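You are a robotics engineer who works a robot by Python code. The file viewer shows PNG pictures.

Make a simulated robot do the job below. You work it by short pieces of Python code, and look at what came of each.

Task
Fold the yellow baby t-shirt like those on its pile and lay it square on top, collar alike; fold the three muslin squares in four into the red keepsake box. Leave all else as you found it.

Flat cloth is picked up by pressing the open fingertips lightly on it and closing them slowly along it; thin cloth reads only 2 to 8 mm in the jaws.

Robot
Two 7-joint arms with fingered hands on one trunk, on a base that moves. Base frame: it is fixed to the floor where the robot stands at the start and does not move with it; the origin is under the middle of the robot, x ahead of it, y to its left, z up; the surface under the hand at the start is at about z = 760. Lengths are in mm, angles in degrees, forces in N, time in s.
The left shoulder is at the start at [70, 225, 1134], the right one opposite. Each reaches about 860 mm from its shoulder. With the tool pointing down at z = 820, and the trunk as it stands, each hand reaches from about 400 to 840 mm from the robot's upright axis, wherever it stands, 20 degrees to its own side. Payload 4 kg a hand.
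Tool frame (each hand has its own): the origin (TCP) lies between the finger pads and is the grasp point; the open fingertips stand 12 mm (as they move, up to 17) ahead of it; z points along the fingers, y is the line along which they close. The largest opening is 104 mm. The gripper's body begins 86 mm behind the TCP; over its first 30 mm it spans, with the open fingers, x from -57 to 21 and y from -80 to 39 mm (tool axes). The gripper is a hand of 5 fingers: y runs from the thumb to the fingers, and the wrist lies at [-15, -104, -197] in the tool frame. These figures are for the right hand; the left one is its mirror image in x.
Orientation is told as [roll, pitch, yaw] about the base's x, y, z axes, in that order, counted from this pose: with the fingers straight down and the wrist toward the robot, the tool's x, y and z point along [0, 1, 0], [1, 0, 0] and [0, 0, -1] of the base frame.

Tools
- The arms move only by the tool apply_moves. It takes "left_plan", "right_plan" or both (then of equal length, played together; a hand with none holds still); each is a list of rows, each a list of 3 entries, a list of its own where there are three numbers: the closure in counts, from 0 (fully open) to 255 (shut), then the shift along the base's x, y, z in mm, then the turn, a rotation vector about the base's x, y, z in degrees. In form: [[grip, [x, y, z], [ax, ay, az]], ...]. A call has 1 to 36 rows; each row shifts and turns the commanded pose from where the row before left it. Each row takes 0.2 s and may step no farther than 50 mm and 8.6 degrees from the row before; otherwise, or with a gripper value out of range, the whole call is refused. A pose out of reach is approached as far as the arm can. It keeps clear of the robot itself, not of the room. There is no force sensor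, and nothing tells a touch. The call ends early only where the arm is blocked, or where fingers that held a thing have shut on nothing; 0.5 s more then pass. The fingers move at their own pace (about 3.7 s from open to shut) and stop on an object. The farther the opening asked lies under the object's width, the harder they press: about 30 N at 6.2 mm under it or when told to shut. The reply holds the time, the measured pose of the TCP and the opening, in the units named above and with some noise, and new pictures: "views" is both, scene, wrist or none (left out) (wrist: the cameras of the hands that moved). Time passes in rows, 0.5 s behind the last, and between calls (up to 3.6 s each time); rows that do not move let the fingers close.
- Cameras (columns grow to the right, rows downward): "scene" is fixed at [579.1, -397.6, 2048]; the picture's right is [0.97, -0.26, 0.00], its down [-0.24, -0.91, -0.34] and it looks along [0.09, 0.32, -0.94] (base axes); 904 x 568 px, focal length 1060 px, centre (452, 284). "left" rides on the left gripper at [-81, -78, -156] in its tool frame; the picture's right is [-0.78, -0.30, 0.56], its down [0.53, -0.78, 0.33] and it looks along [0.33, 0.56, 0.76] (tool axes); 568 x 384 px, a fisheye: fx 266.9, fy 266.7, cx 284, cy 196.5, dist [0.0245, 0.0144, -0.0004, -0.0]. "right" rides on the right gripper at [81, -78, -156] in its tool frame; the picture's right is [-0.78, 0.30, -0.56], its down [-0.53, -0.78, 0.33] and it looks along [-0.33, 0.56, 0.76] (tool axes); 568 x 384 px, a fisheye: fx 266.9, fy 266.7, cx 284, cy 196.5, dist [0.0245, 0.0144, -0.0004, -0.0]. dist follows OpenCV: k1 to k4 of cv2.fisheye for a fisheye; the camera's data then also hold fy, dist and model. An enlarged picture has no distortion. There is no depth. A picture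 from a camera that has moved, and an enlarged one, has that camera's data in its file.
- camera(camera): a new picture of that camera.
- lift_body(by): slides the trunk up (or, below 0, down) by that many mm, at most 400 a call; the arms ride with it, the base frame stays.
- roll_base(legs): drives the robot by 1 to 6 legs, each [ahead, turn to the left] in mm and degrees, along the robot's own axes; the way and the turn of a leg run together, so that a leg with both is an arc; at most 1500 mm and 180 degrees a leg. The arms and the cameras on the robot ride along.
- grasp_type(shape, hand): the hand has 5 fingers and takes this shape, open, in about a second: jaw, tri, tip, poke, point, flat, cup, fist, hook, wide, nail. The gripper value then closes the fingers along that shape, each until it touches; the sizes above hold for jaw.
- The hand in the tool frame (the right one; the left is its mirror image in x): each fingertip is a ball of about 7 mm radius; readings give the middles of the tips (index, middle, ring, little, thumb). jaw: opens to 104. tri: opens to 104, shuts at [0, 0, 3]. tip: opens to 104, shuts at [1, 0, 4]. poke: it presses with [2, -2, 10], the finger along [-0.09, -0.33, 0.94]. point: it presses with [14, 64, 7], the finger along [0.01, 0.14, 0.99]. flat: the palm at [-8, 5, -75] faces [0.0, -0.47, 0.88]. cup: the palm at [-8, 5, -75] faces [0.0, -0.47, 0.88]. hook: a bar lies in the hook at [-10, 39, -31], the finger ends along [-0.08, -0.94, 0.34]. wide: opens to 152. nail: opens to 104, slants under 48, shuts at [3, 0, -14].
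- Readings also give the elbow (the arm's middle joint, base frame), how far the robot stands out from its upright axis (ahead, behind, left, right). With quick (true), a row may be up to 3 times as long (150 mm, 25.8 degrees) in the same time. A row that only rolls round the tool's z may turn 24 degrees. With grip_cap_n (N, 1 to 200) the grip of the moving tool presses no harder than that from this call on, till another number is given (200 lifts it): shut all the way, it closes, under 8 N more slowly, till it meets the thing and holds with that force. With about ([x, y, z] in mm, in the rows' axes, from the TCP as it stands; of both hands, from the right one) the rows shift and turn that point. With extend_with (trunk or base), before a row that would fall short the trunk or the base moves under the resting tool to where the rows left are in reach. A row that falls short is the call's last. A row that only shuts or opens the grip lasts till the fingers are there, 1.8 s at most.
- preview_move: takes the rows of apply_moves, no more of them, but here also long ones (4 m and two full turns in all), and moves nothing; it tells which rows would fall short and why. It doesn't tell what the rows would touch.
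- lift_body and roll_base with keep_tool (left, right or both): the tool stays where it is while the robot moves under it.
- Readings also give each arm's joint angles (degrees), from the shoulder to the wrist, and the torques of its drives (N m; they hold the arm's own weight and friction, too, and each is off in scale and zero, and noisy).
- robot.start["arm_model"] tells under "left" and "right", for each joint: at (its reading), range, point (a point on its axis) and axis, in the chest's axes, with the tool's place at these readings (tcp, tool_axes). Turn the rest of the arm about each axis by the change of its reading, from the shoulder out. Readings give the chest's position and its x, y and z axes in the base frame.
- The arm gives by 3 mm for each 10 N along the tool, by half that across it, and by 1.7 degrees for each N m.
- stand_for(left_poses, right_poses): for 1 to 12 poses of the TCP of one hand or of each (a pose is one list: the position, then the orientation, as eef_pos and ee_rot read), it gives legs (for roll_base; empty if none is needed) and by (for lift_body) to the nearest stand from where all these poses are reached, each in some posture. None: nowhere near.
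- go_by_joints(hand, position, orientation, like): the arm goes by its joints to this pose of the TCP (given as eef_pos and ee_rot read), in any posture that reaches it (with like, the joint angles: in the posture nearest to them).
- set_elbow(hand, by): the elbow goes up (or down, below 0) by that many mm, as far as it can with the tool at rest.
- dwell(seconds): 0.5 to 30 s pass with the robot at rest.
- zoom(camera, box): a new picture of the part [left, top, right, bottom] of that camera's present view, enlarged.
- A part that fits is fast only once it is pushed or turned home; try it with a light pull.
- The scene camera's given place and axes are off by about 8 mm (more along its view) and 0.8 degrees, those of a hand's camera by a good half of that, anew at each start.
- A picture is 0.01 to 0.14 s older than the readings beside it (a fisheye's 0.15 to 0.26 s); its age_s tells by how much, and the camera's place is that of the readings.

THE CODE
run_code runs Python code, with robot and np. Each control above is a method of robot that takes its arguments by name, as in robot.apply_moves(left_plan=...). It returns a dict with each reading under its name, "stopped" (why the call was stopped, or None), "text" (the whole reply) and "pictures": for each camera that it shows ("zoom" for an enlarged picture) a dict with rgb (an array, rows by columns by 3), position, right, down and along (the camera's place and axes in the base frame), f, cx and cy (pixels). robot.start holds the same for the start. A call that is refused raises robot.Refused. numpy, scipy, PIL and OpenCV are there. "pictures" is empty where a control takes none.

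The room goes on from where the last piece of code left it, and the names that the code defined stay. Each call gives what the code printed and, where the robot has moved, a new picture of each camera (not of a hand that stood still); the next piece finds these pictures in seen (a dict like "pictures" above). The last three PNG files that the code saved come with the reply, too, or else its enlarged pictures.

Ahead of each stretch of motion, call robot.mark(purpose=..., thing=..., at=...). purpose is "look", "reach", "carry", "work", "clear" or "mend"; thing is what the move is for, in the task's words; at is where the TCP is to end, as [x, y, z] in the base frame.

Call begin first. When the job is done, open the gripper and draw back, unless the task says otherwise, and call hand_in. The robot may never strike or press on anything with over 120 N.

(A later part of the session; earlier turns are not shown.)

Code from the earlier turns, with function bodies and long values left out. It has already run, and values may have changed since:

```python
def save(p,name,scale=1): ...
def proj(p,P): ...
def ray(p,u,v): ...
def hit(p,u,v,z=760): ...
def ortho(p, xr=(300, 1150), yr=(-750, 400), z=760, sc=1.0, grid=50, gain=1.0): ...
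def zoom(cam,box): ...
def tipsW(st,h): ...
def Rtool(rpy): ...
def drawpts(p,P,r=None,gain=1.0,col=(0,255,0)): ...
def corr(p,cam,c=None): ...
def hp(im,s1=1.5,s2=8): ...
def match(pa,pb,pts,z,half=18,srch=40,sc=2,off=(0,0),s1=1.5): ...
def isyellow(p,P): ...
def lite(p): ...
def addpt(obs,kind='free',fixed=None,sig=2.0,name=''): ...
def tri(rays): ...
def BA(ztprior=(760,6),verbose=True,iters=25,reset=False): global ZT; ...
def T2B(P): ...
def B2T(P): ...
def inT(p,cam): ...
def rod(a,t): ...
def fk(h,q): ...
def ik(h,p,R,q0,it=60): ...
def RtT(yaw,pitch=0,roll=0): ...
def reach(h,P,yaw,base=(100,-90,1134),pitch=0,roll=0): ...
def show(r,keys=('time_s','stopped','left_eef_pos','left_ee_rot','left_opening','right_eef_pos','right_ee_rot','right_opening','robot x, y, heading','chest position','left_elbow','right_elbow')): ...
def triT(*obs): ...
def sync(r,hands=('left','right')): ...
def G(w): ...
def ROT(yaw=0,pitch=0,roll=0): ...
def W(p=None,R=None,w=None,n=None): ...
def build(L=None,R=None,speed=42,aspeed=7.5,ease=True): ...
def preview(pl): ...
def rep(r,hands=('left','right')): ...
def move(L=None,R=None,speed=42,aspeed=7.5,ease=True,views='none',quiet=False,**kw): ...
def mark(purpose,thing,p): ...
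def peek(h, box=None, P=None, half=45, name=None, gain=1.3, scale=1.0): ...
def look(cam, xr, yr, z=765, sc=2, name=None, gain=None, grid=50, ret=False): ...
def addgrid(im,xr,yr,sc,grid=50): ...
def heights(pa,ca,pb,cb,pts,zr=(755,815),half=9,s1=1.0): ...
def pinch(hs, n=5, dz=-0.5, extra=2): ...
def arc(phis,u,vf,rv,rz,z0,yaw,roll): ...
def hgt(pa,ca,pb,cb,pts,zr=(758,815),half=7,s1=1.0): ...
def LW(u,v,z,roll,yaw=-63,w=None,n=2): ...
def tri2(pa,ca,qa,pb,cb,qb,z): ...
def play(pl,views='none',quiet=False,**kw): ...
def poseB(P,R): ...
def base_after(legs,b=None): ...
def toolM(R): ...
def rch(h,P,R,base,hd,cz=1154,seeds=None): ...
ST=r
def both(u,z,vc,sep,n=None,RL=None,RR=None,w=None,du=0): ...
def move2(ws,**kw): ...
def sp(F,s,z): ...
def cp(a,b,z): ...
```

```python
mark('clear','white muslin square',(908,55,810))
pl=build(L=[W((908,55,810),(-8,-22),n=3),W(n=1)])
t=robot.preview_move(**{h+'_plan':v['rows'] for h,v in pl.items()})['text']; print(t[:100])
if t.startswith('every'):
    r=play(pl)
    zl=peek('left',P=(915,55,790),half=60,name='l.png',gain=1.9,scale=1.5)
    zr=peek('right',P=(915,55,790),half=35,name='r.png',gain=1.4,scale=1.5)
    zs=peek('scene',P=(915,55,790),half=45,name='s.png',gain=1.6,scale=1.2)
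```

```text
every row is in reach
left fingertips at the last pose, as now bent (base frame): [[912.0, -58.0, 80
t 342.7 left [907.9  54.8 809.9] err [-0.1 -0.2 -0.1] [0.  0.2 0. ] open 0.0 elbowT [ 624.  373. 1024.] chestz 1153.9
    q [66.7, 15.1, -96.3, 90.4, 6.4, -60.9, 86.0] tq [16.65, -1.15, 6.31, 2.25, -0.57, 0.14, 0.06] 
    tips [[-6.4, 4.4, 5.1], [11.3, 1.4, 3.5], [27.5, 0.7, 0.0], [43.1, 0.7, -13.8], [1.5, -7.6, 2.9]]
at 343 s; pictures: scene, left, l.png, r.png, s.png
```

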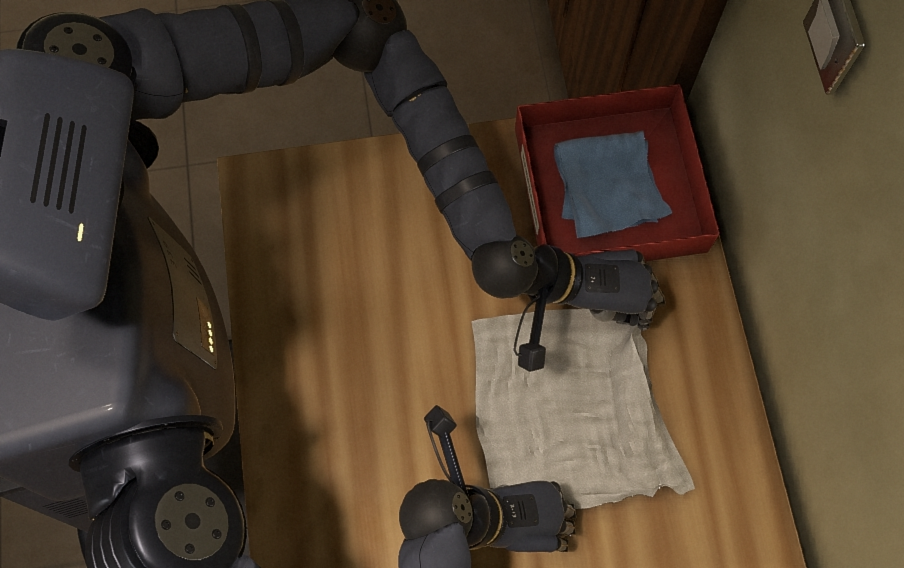

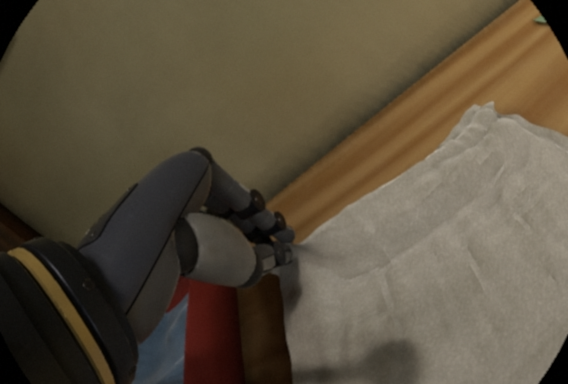

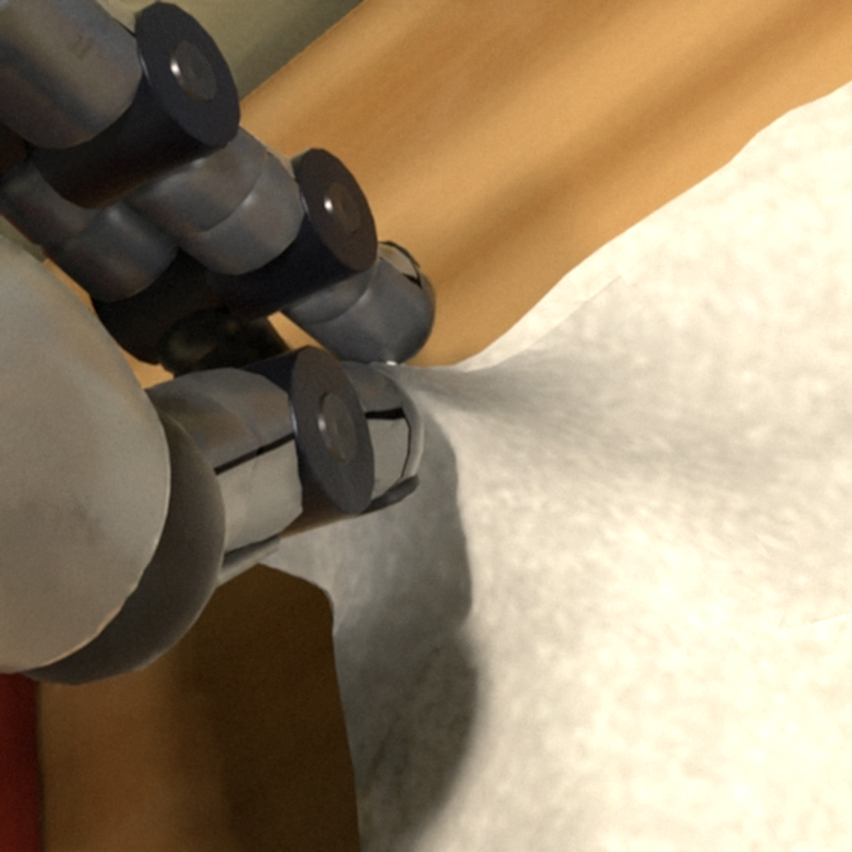

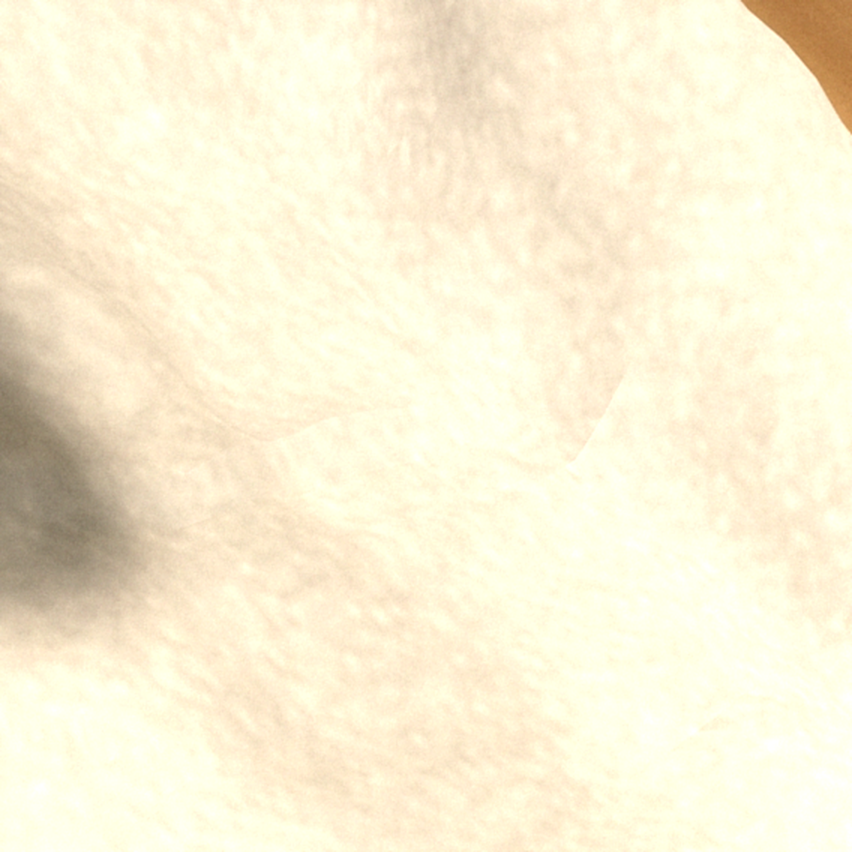

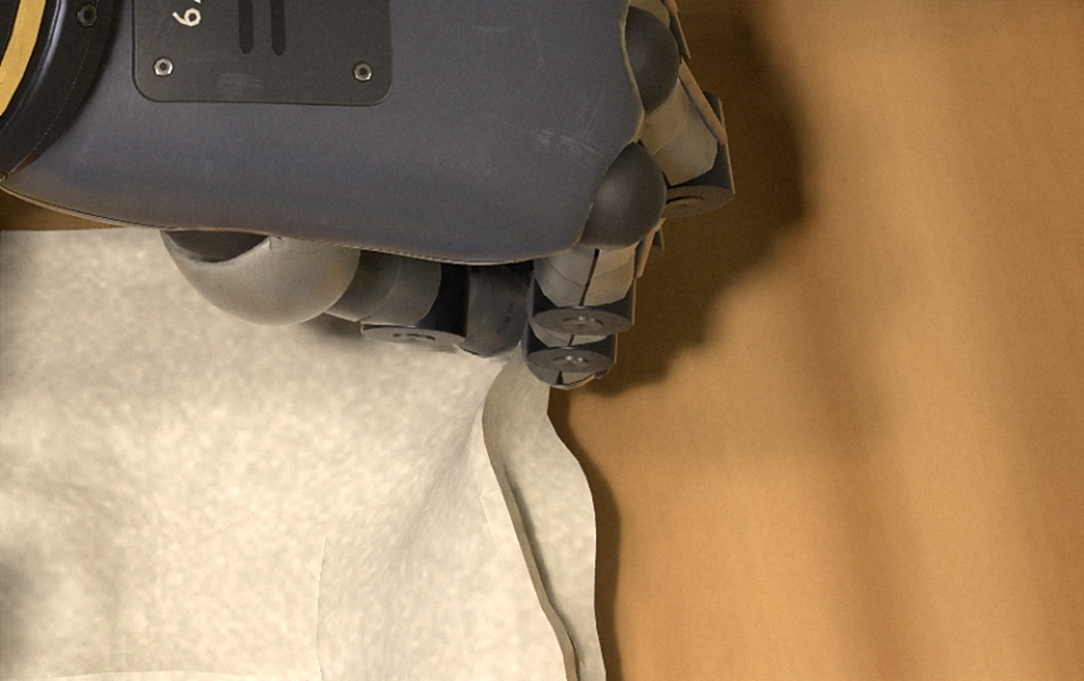

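```python
mark('clear','white muslin square',(870,65,830))
r=move(L=[W((903,55,794),n=1.5),W((893,55,783),n=1.5),W(w=44,n=1)],quiet=True)
print(ST['left_opening'])
r=move(L=[W((890,58,805),(-8,-16),n=1.5),W((850,68,830),(-8,-4),n=2),W(n=1)])
look('left',(660,1000),(-220,130),765,2.4,'l.png',gain=1.3); look('scene',(660,1000),(-220,130),765,2.4,'s.png')
```

```text
41.5
STOPPED stopped in row 3 (right hand): the held thing left the tool; the commanded pose is now the measured one
time_s: 345.0
left_eef_pos: [865.1, -36.0, 822.1]
left_ee_rot: [0.0, -9.0, -14.6]
left_opening: 44.5
left_shape: jaw
left_fingertips: [[-6.6, 28.9, 4.3], [10.8, 29.0, 3.5], [27.9, 28.8, 0.2], [43.2, 32.3, -12.3], [-0.6, -30.5, 2.2]]
left_joint angles: [71.3, 17.4, -94.9, 97.3, 25.5, -67.3, 78.5]
left_joint torques: [16.72, -1.42, 6.5, 1.52, -0.49, 0.24, 0.07]
left_elbow: [670.0, 311.0, 1049.0]
right_eef_pos: [711.5, -234.4, 772.6]
right_ee_rot: [0.4, -0.8, -6.2]
right_opening: 25.9
right_shape: jaw
right_fingertips: [[5.9, 20.3, 3.1], [-11.5, 20.3, 4.4], [-26.9, 21.1, 0.5], [-41.6, 22.9, -11.8], [0.0, -21.2, 2.7]]
right_joint angles: [52.9, 66.7, -93.1, 133.5, 13.3, -71.5, 92.4]
right_joint torques: [8.11, 5.23, 5.5, 1.63, -0.6, -0.12, -0.16]
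right_elbow: [507.0, -519.0, 1063.0]
left joints allow a turn about the tool's z of: [50.0, -130.0]
trunk travel left (down, up): [-648.0, 292.0]
robot x, y, heading: [307.6, -2.7, 1.7]
stands out: [620.0, 270.0, 360.0, 580.0]
chest position: [304.4, -3.8, 1153.3]
chest axes: [[0.9996, 0.0271, 0.0003], [-0.0271, 0.9996, -0.0001], [-0.0003, 0.0, 1.0]]
stopped in row 3 (right hand): the held thing left the tool; the commanded pose is now the measured one
t 345.0 left [863.4  64.4 822.1] err [0. 0. 0.] [0. 0. 0.] open 44.5 elbowT [ 629.  386. 1049.] chestz 1153.3
    q [71.3, 17.4, -94.9, 97.3, 25.5, -67.3, 78.5] tq [16.72, -1.42, 6.5, 1.52, -0.49, 0.24, 0.07] 
    tips [[-6.6, 28.9, 4.3], [10.8, 29.0, 3.5], [27.9, 28.8, 0.2], [43.2, 32.3, -12.3], [-0.6, -30.5, 2.2]]
at 345 s; pictures: scene, left, l.png, s.png
```

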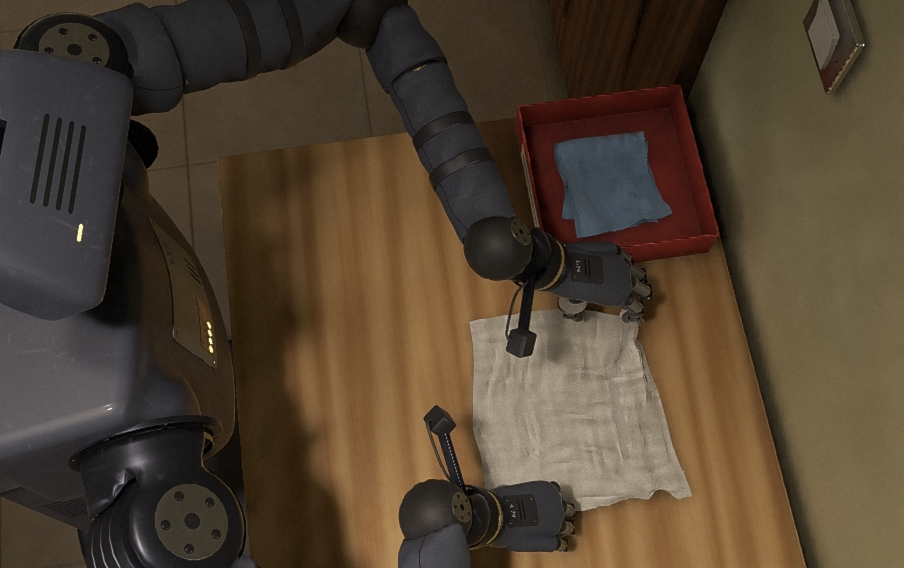

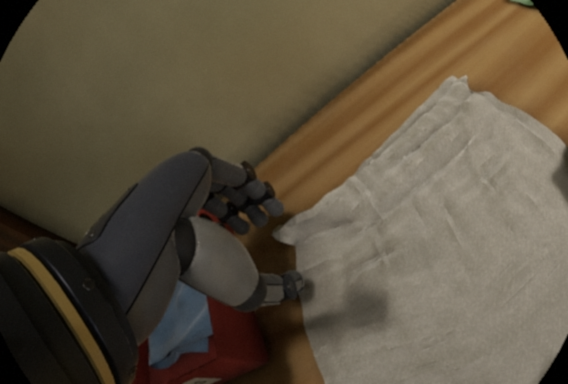

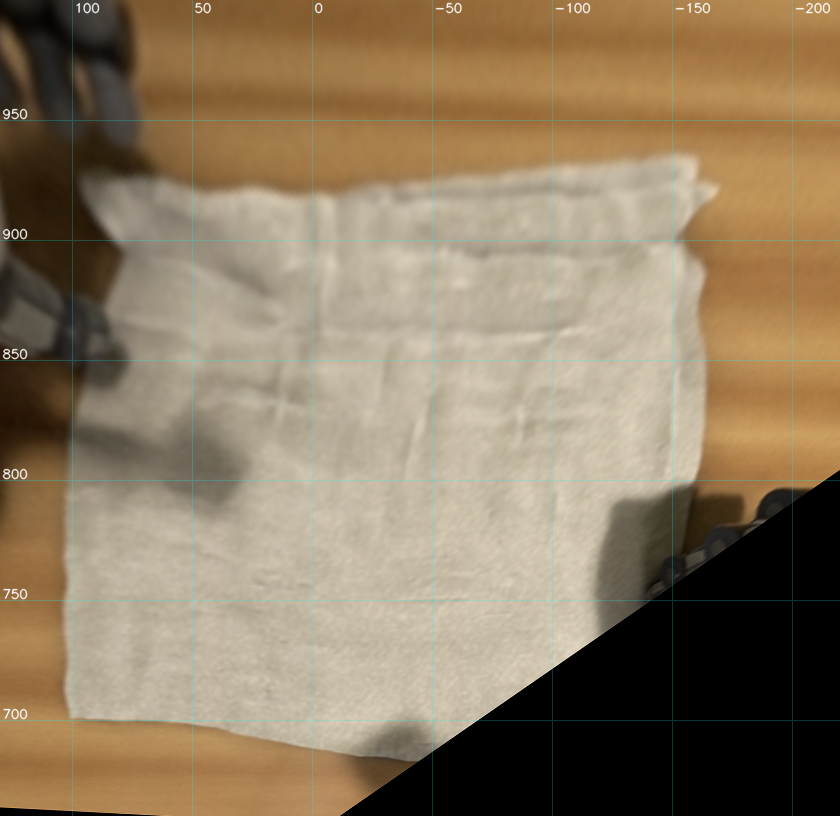

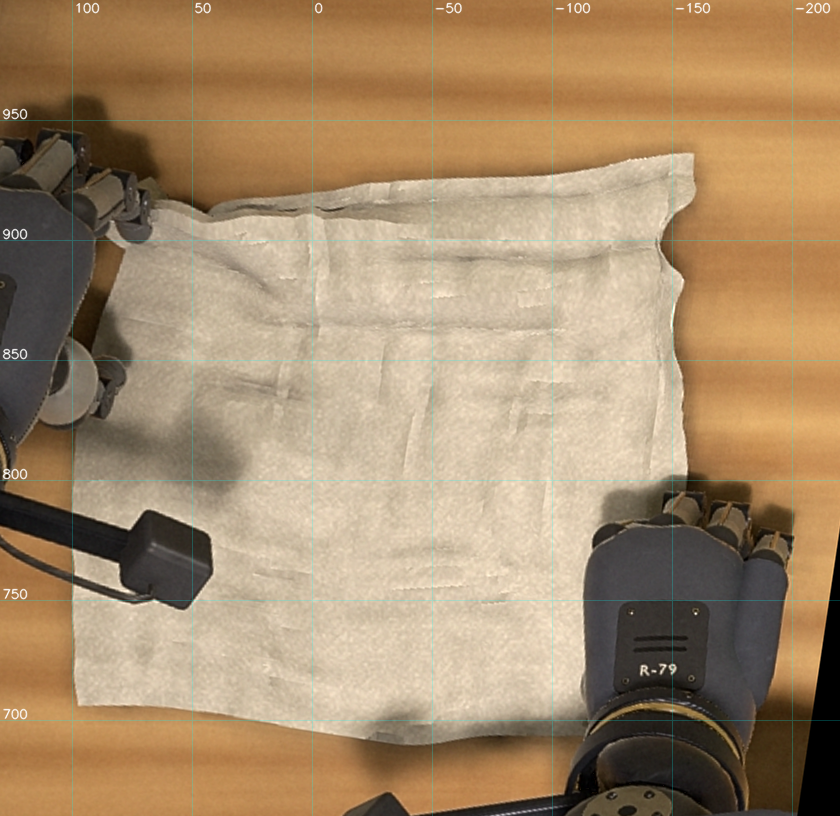

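```python
sync(ST)
mark('reach','white muslin square',(832,75,800))
r=move(L=[W((850,68,821),(-9,-6),n=1),W((838,73,812),(-10,-1),n=2),W((832,75,802),(-10,-0.7),n=2),W(n=1)],
       R=[W((736,-150,790),n=1),W((790,-140,808),(4,-0.7),w=44,n=2),W((823,-134,802),(5,-0.7),n=2),W(n=1)])
look('left',(660,1000),(-220,130),765,2.4,'l.png',gain=1.3); look('right',(660,1000),(-220,130),765,2.4,'r.png'); look('scene',(660,1000),(-220,130),765,2.4,'s.png')
```

```text
t 346.5 left [832.   74.6 801.7] err [-0.  -0.4 -0.3] [-0.1  0.  -0.1] open 44.3 elbowT [ 624.  396. 1047.] chestz 1153.2
    q [70.9, 19.3, -94.9, 98.8, 34.1, -67.6, 73.3] tq [15.61, -0.43, 6.31, 2.28, -0.53, 0.22, 0.18] 
    tips [[-6.6, 28.9, 4.3], [10.8, 29.0, 3.5], [27.9, 28.8, 0.2], [43.2, 32.3, -12.3], [-0.6, -30.5, 2.2]]
t 346.5 right [ 823.5 -134.6  801.6] err [ 0.5 -0.6 -0.4] [-0.   0.3  0.1] open 43.6 elbowT [ 599. -436. 1073.] chestz 1153.2
    q [62.6, 61.2, -88.6, 120.7, 29.3, -65.1, 77.4] tq [11.85, 4.01, 8.33, 0.95, -0.85, 0.18, -0.15] 
    tips [[6.2, 28.9, 3.9], [-10.7, 29.0, 3.4], [-26.9, 29.5, 0.4], [-41.5, 31.1, -11.9], [-0.6, -30.4, 3.1]]
at 346 s; pictures: scene, right, left, l.png, r.png, s.png
```

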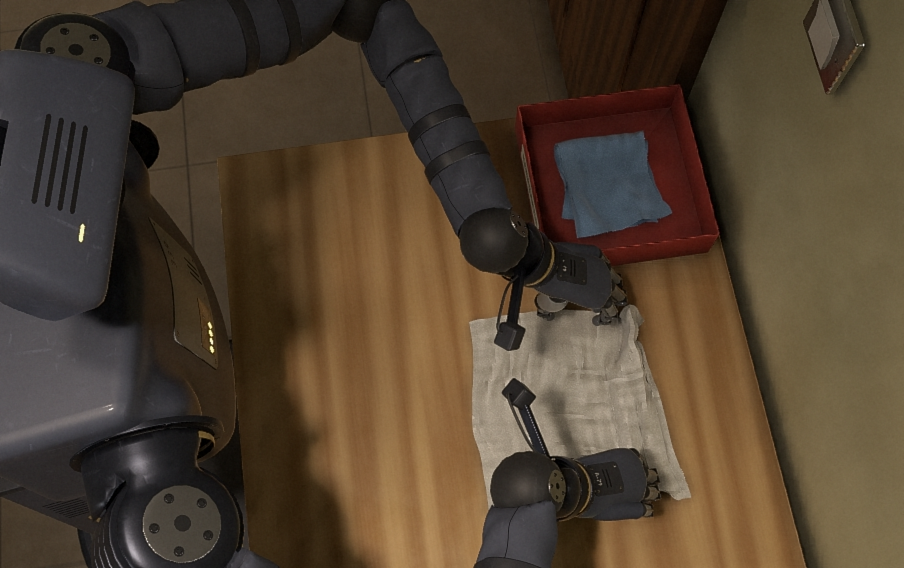

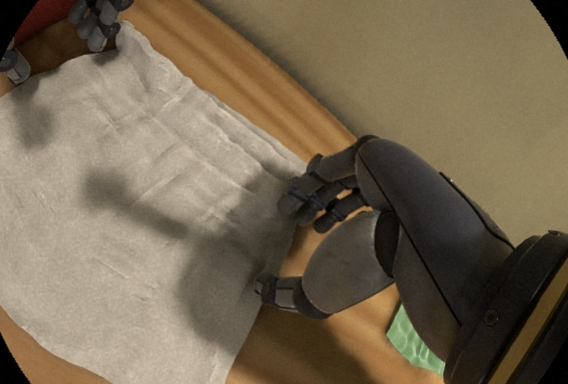

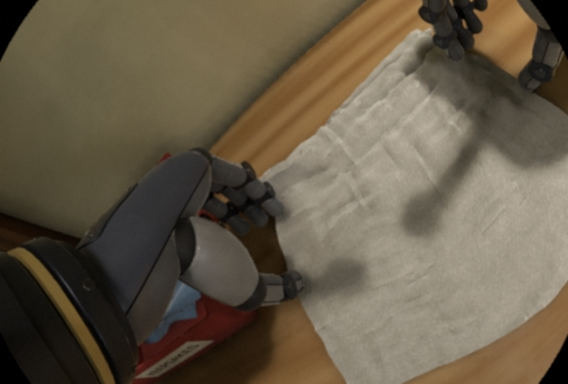

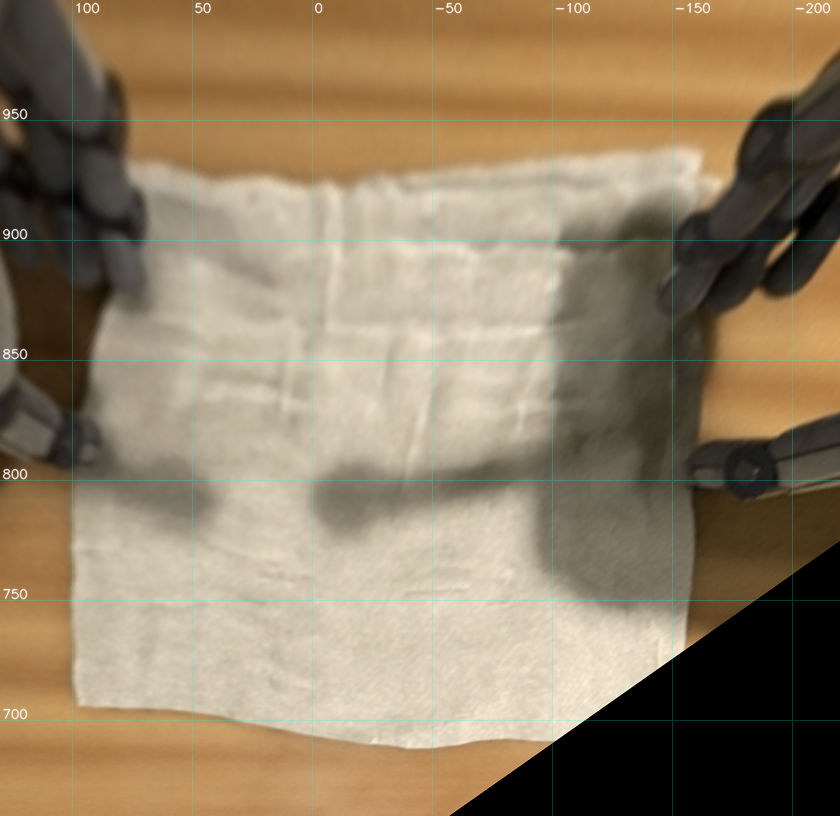

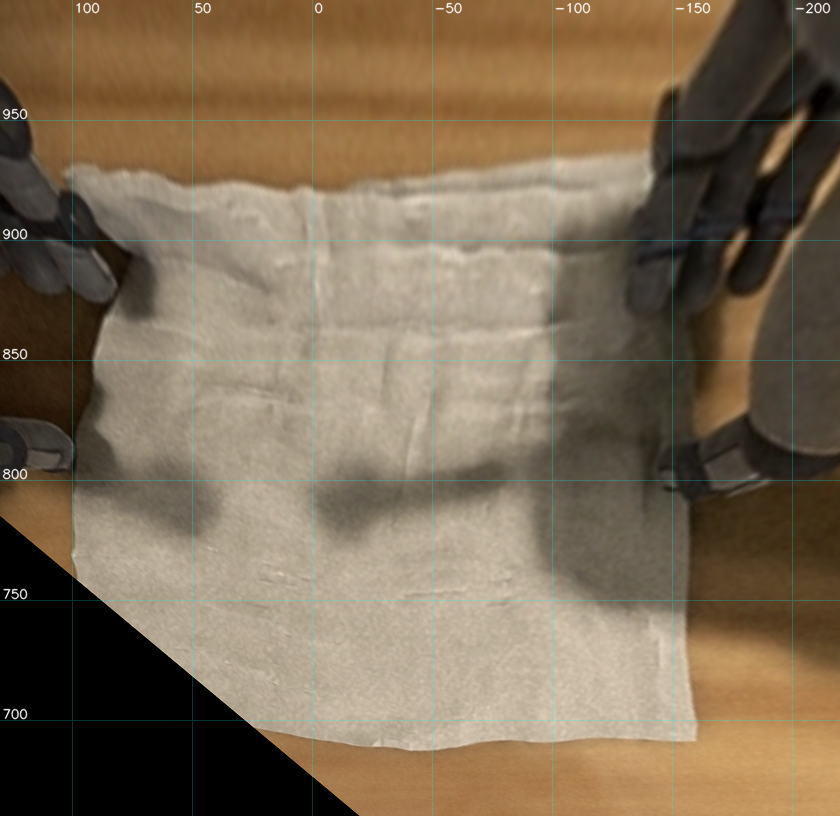

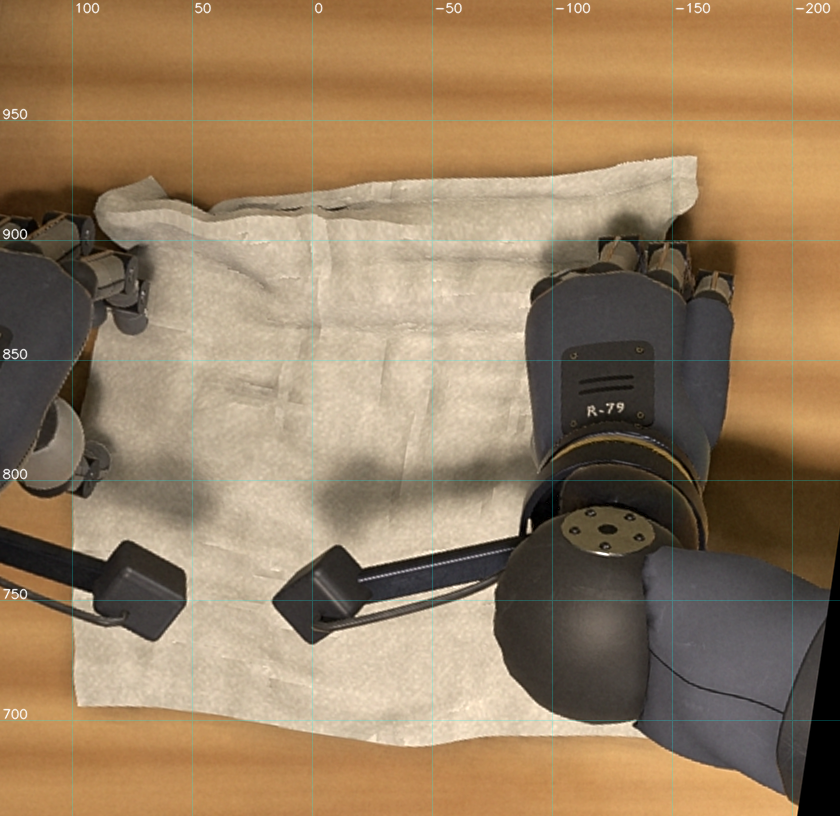

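```python
mark('reach','white muslin square',(837,71,770.5))
r=move(L=[W((837,71,781),n=2),W((837,71,770.6),n=2),W(n=1)],R=[W((823,-136,781),n=2),W((823,-136,770.6),n=2),W(n=1)])
r=pinch({'left':0,'right':0},n=8)
look('scene',(660,1000),(-220,130),765,2.4,'s.png')
zl=peek('left',P=(823,-136,770),half=45,name='l.png',gain=1.5,scale=1.2)
zr=peek('right',P=(837,71,770),half=45,name='r.png',gain=1.2,scale=1.2)
```

```text
t 348.0 left [836.9  70.3 772.9] err [-0.1 -0.7  2.3] [-0.1  0.1 -0.1] open 44.5 elbowT [ 624.  386. 1035.] chestz 1153.8
    q [68.7, 17.5, -96.7, 94.3, 31.8, -64.2, 73.9] tq [14.42, -1.0, 4.71, 1.23, -0.17, 0.12, 0.04] 
    tips [[-6.6, 28.9, 4.3], [10.8, 29.0, 3.5], [27.9, 28.8, 0.2], [43.2, 32.3, -12.3], [1.2, -29.7, 2.3]]
t 348.0 right [ 823.4 -136.   772.2] err [0.4 0.  1.6] [-0.   0.2  0.1] open 43.9 elbowT [ 599. -432. 1060.] chestz 1153.8
    q [59.0, 59.9, -89.4, 117.5, 25.2, -62.1, 79.0] tq [10.7, 3.77, 6.41, 1.14, -0.29, 0.07, -0.26] 
    tips [[6.2, 28.9, 3.9], [-10.7, 29.0, 3.4], [-26.9, 29.5, 0.4], [-41.5, 31.1, -11.9], [-0.2, -29.8, 3.6]]
t 351.9 left [836.8  69.9 773.1] err [-0.2 -1.1  3. ] [-0.1 -0.1 -0.1] open 0.0 elbowT [ 624.  386. 1035.] chestz 1153.8
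    q [68.6, 17.5, -96.7, 94.4, 31.4, -64.2, 74.1] tq [13.51, -0.19, 4.34, 1.1, -0.17, -0.04, 0.04] 
    tips [[-7.5, 3.3, 4.8], [8.7, 2.0, 4.6], [28.5, -0.2, -0.2], [43.3, 0.8, -11.5], [2.3, -7.5, 2.6]]
t 351.9 right [ 822.8 -135.3  771.8] err [-0.2  0.7  1.7] [0.1 0.1 0.2] open 0.0 elbowT [ 599. -432. 1060.] chestz 1153.8
    q [58.9, 59.9, -89.5, 117.6, 24.8, -62.1, 79.2] tq [9.88, 4.69, 6.25, 0.57, -0.27, -0.24, -0.26] 
    tips [[6.8, 0.9, 3.6], [-12.0, 0.1, 2.9], [-27.4, 0.0, 1.4], [-41.9, 1.5, -11.5], [-1.4, -8.8, 1.6]]
at 352 s; pictures: scene, right, left, s.png, l.png, r.png
```

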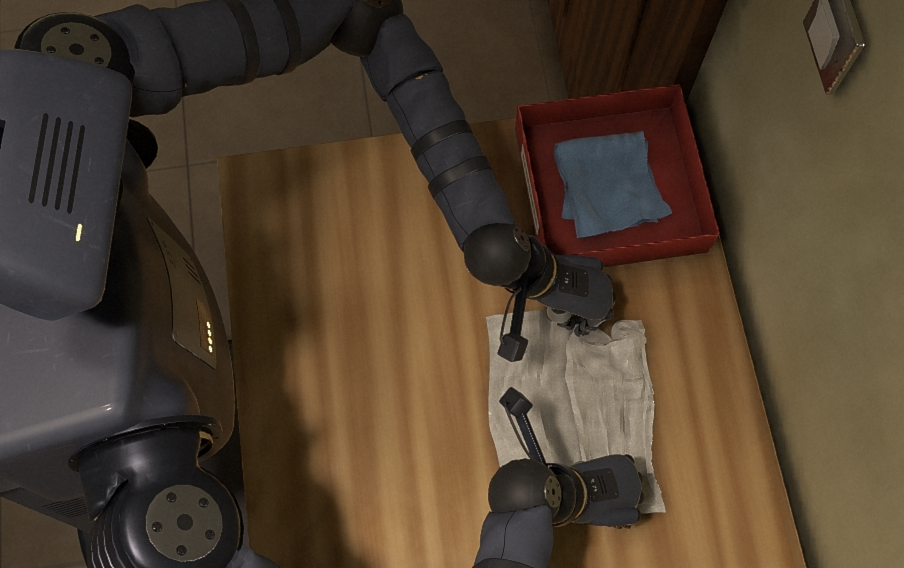

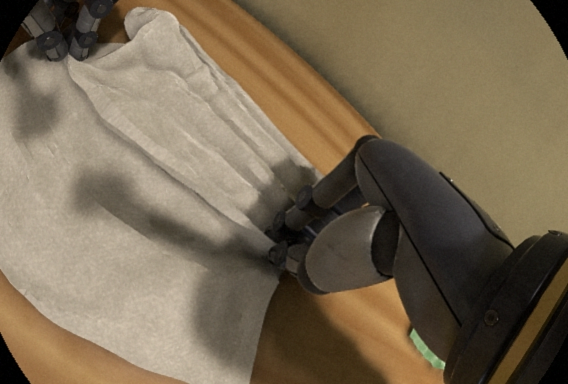

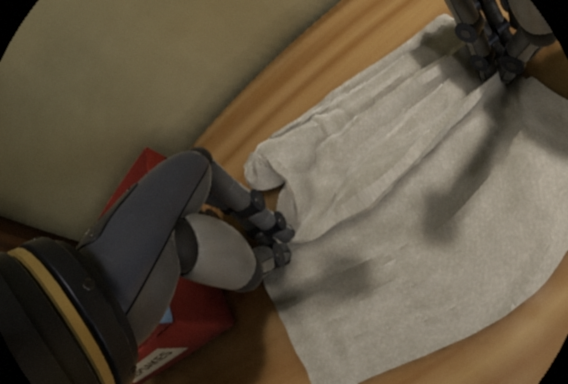

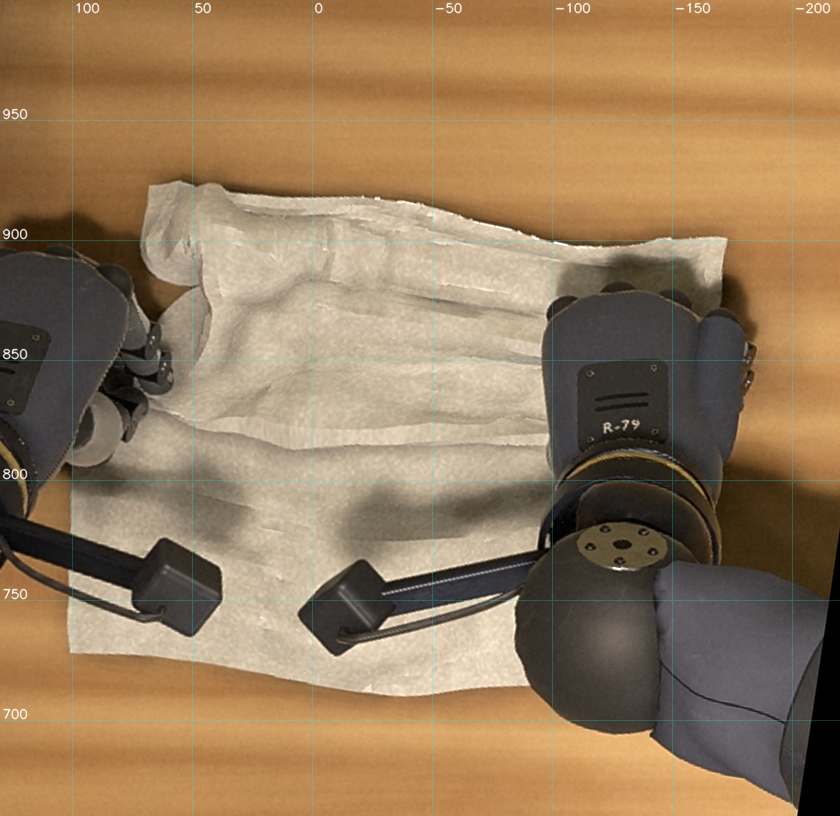

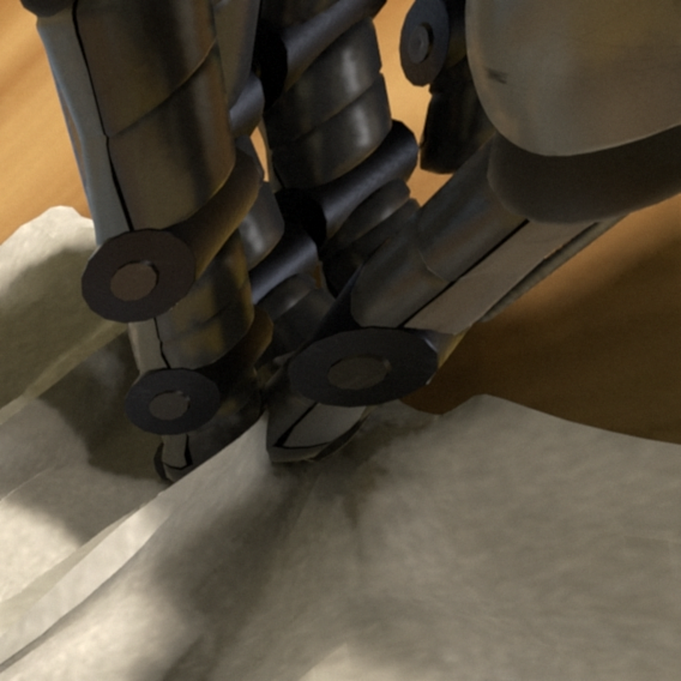

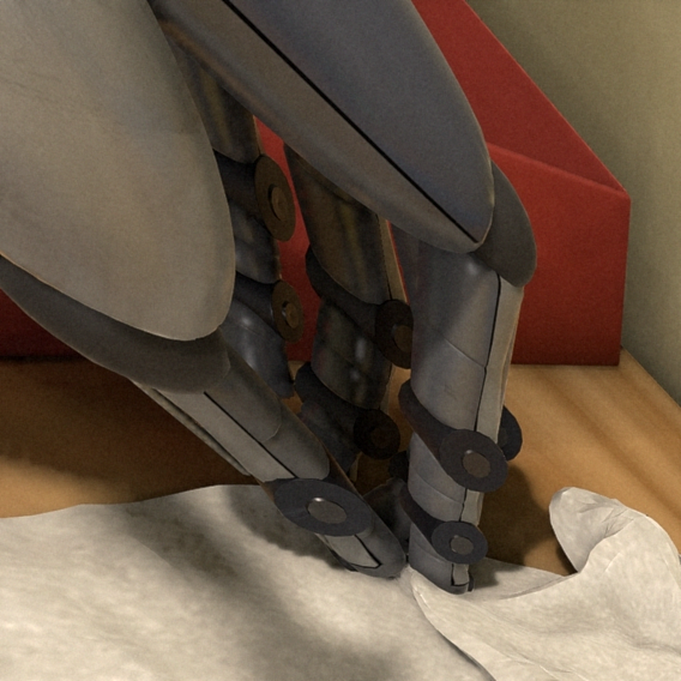

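```python
mark('work','white muslin square',(890,68,908))
r=move2([both(830,795,-32.5,206.5,du=7,n=2),both(845,850,-34,206,du=5,RL=(-9,0),RR=(6,0),n=2),both(885,908,-36,205.5,du=0,RL=(-8,0),RR=(8,0),n=3),(W(n=1),W(n=1))])
zl=peek('left',P=(885,-60,830),half=130,name='l.png',gain=1.5,scale=1.4)
zr=peek('right',P=(885,-10,830),half=130,name='r.png',gain=1.1,scale=1.4)
zs=peek('scene',P=(885,-36,830),half=110,name='s.png',gain=1.4,scale=1.1)
```

```text
t 354.0 left [885.3  66.3 907.4] err [ 0.3 -0.5 -0.6] [-0.1  0.  -0.2] open 0.0 elbowT [ 648.  376. 1106.] chestz 1152.8
    q [81.6, 15.1, -87.7, 91.2, 49.1, -72.3, 64.6] tq [17.25, -0.27, 6.38, 1.12, -0.48, 0.43, 0.18] 
    tips [[-6.7, 1.6, 4.5], [10.5, 3.7, 5.4], [27.3, 3.9, -0.1], [43.2, 4.8, -11.9], [1.5, -4.0, -1.0]]
t 354.0 right [ 885.7 -138.7  907.8] err [ 0.7  0.1 -0.2] [ 0.1  0.  -0.1] open 0.0 elbowT [ 618. -430. 1113.] chestz 1152.8
    q [76.2, 60.4, -81.9, 113.9, 50.9, -68.1, 59.9] tq [13.55, 2.29, 9.59, 0.11, -0.78, 0.43, -0.07] 
    tips [[6.8, 0.9, 3.6], [-12.0, 0.1, 2.9], [-27.4, 0.0, 1.4], [-41.9, 1.5, -11.5], [-1.0, -6.3, 1.3]]
at 355 s; pictures: scene, right, left, l.png, r.png, s.png
```

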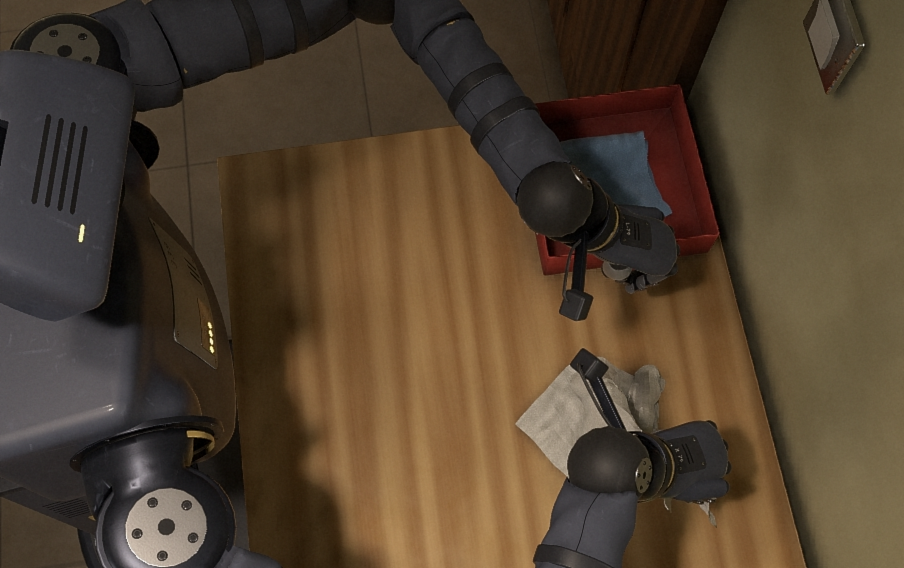

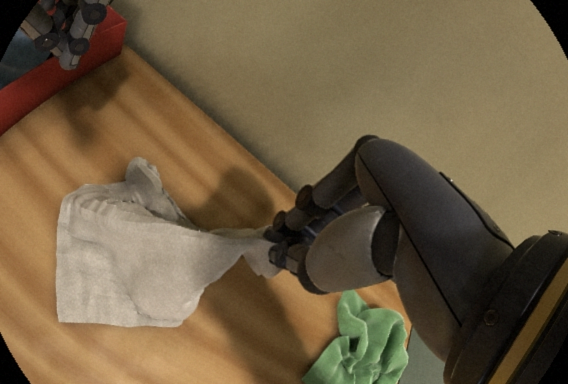

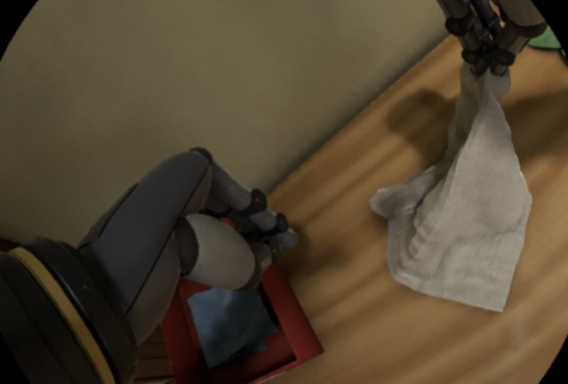

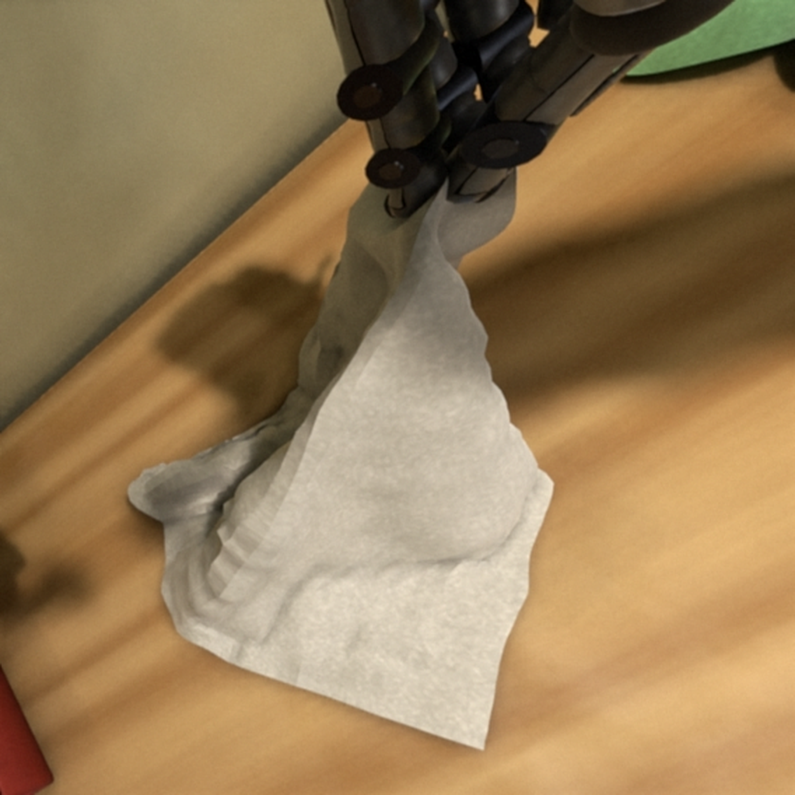

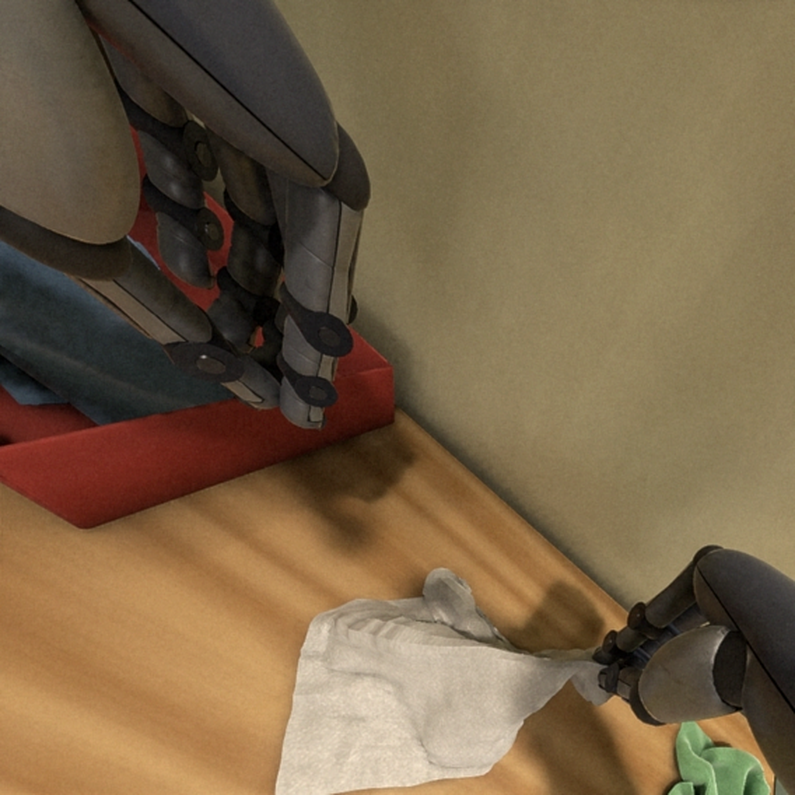

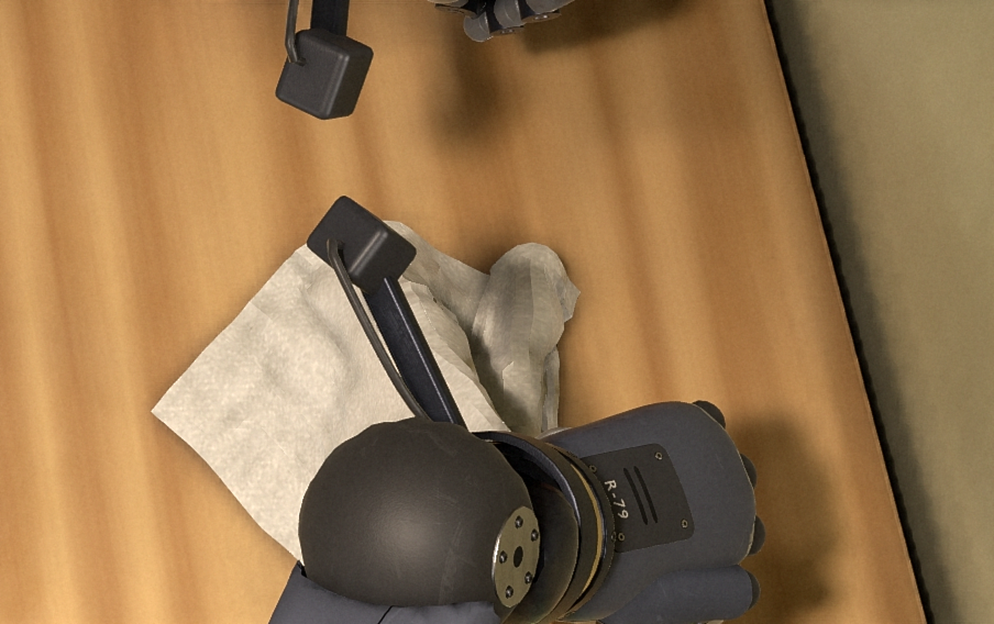

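```python
zl=look('left',(700,960),(-190,70),765,3.2,'l.png',gain=1.4); zr=look('right',(700,960),(-190,70),765,3.2,'r.png',gain=1.1); zs=look('scene',(700,960),(-190,70),765,3.2,'s.png')
```

```text
at 355 s; pictures: l.png, r.png, s.png
```

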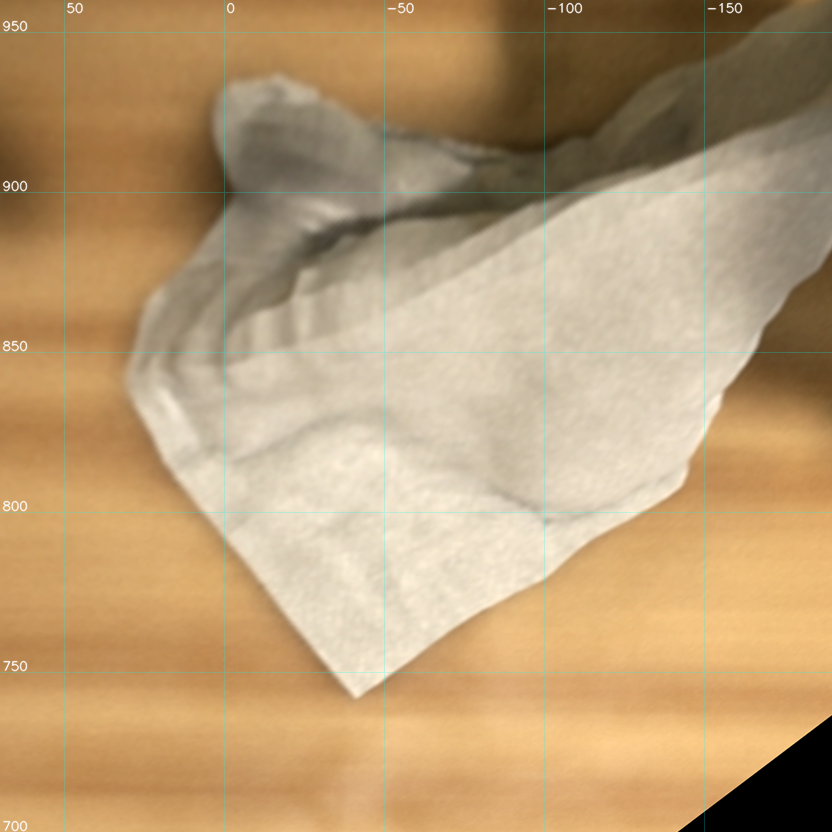

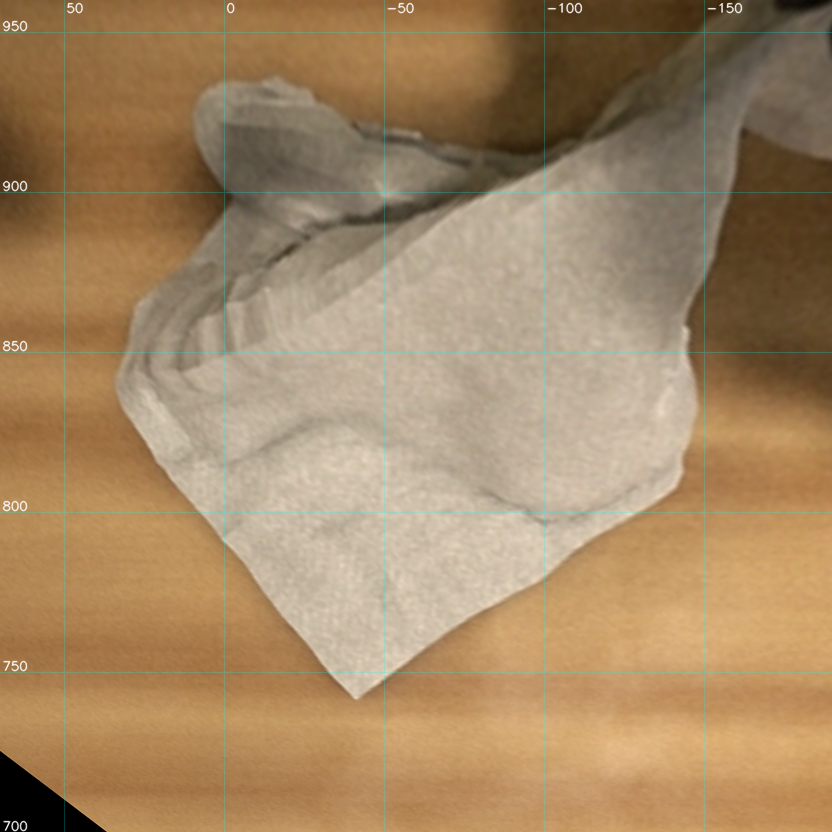

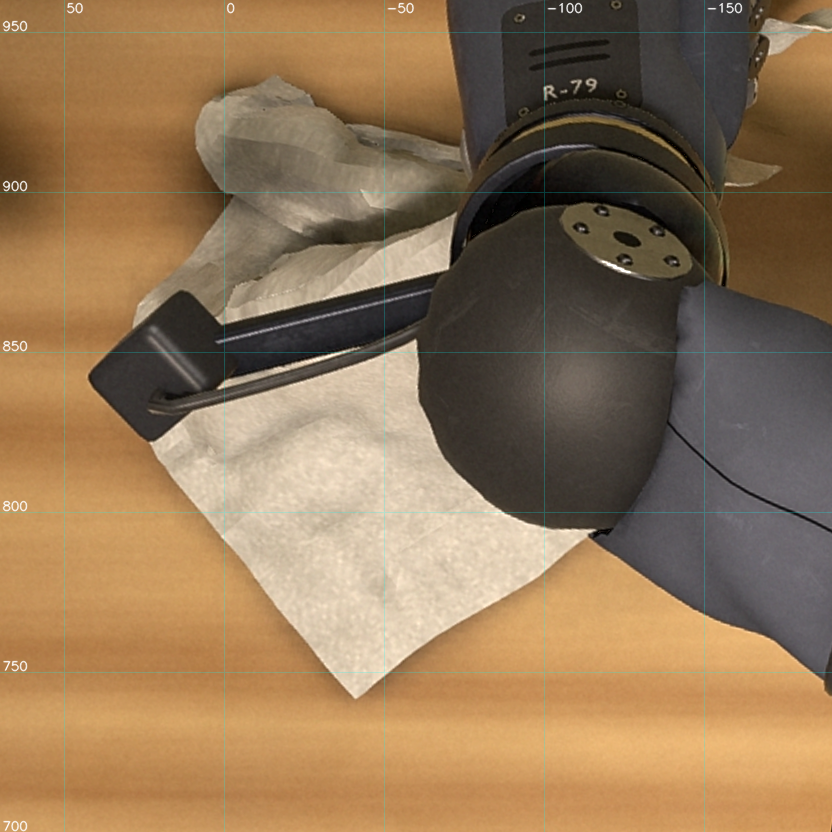

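```python
zl=peek('left',P=(840,0,780),half=42,name='l.png',gain=1.5,scale=1.4)
zr=peek('right',P=(840,0,780),half=42,name='r.png',gain=1.1,scale=1.4)
for v in (20,10,0,-10,-20):
    print(v,[(x,z,c) for x,y,z,c in hgt(zl,'left',zr,'right',[(u,v) for u in (805,815,825,835,845,855,865,875)],zr=(758,830),half=5)])
```

```text
20 [(805, 761.5, 0.94), (815, 780.0, 0.98), (825, 782.0, 0.95), (835, 778.0, 0.82), (845, 758.0, 0.68), (855, 782.5, 0.85), (865, 774.0, 0.64), (875, 771.0, 0.59)]
10 [(805, 768.0, 0.98), (815, 773.5, 0.98), (825, 775.5, 0.95), (835, 790.5, 0.8), (845, 800.5, 0.86), (855, 758.5, 0.79), (865, 763.0, 0.74), (875, 773.0, 0.77)]
0 [(805, 773.5, 0.97), (815, 773.0, 0.88), (825, 784.0, 0.85), (835, 811.0, 0.79), (845, 804.0, 0.87), (855, 806.5, 0.59), (865, 803.5, 0.29), (875, 778.0, 0.87)]
-10 [(805, 773.5, 0.95), (815, 774.5, 0.92), (825, 790.5, 0.82), (835, 802.5, 0.78), (845, 818.5, 0.76), (855, 825.5, 0.49), (865, 789.0, 0.7), (875, 789.0, 0.57)]
-20 [(805, 768.5, 0.68), (815, 780.0, 0.97), (825, 773.0, 0.9), (835, 826.5, 0.86), (845, 828.5, 0.8), (855, 829.5, 0.86), (865, 828.0, 0.71), (875, 814.5, 0.88)]
at 355 s; pictures: l.png, r.png
```

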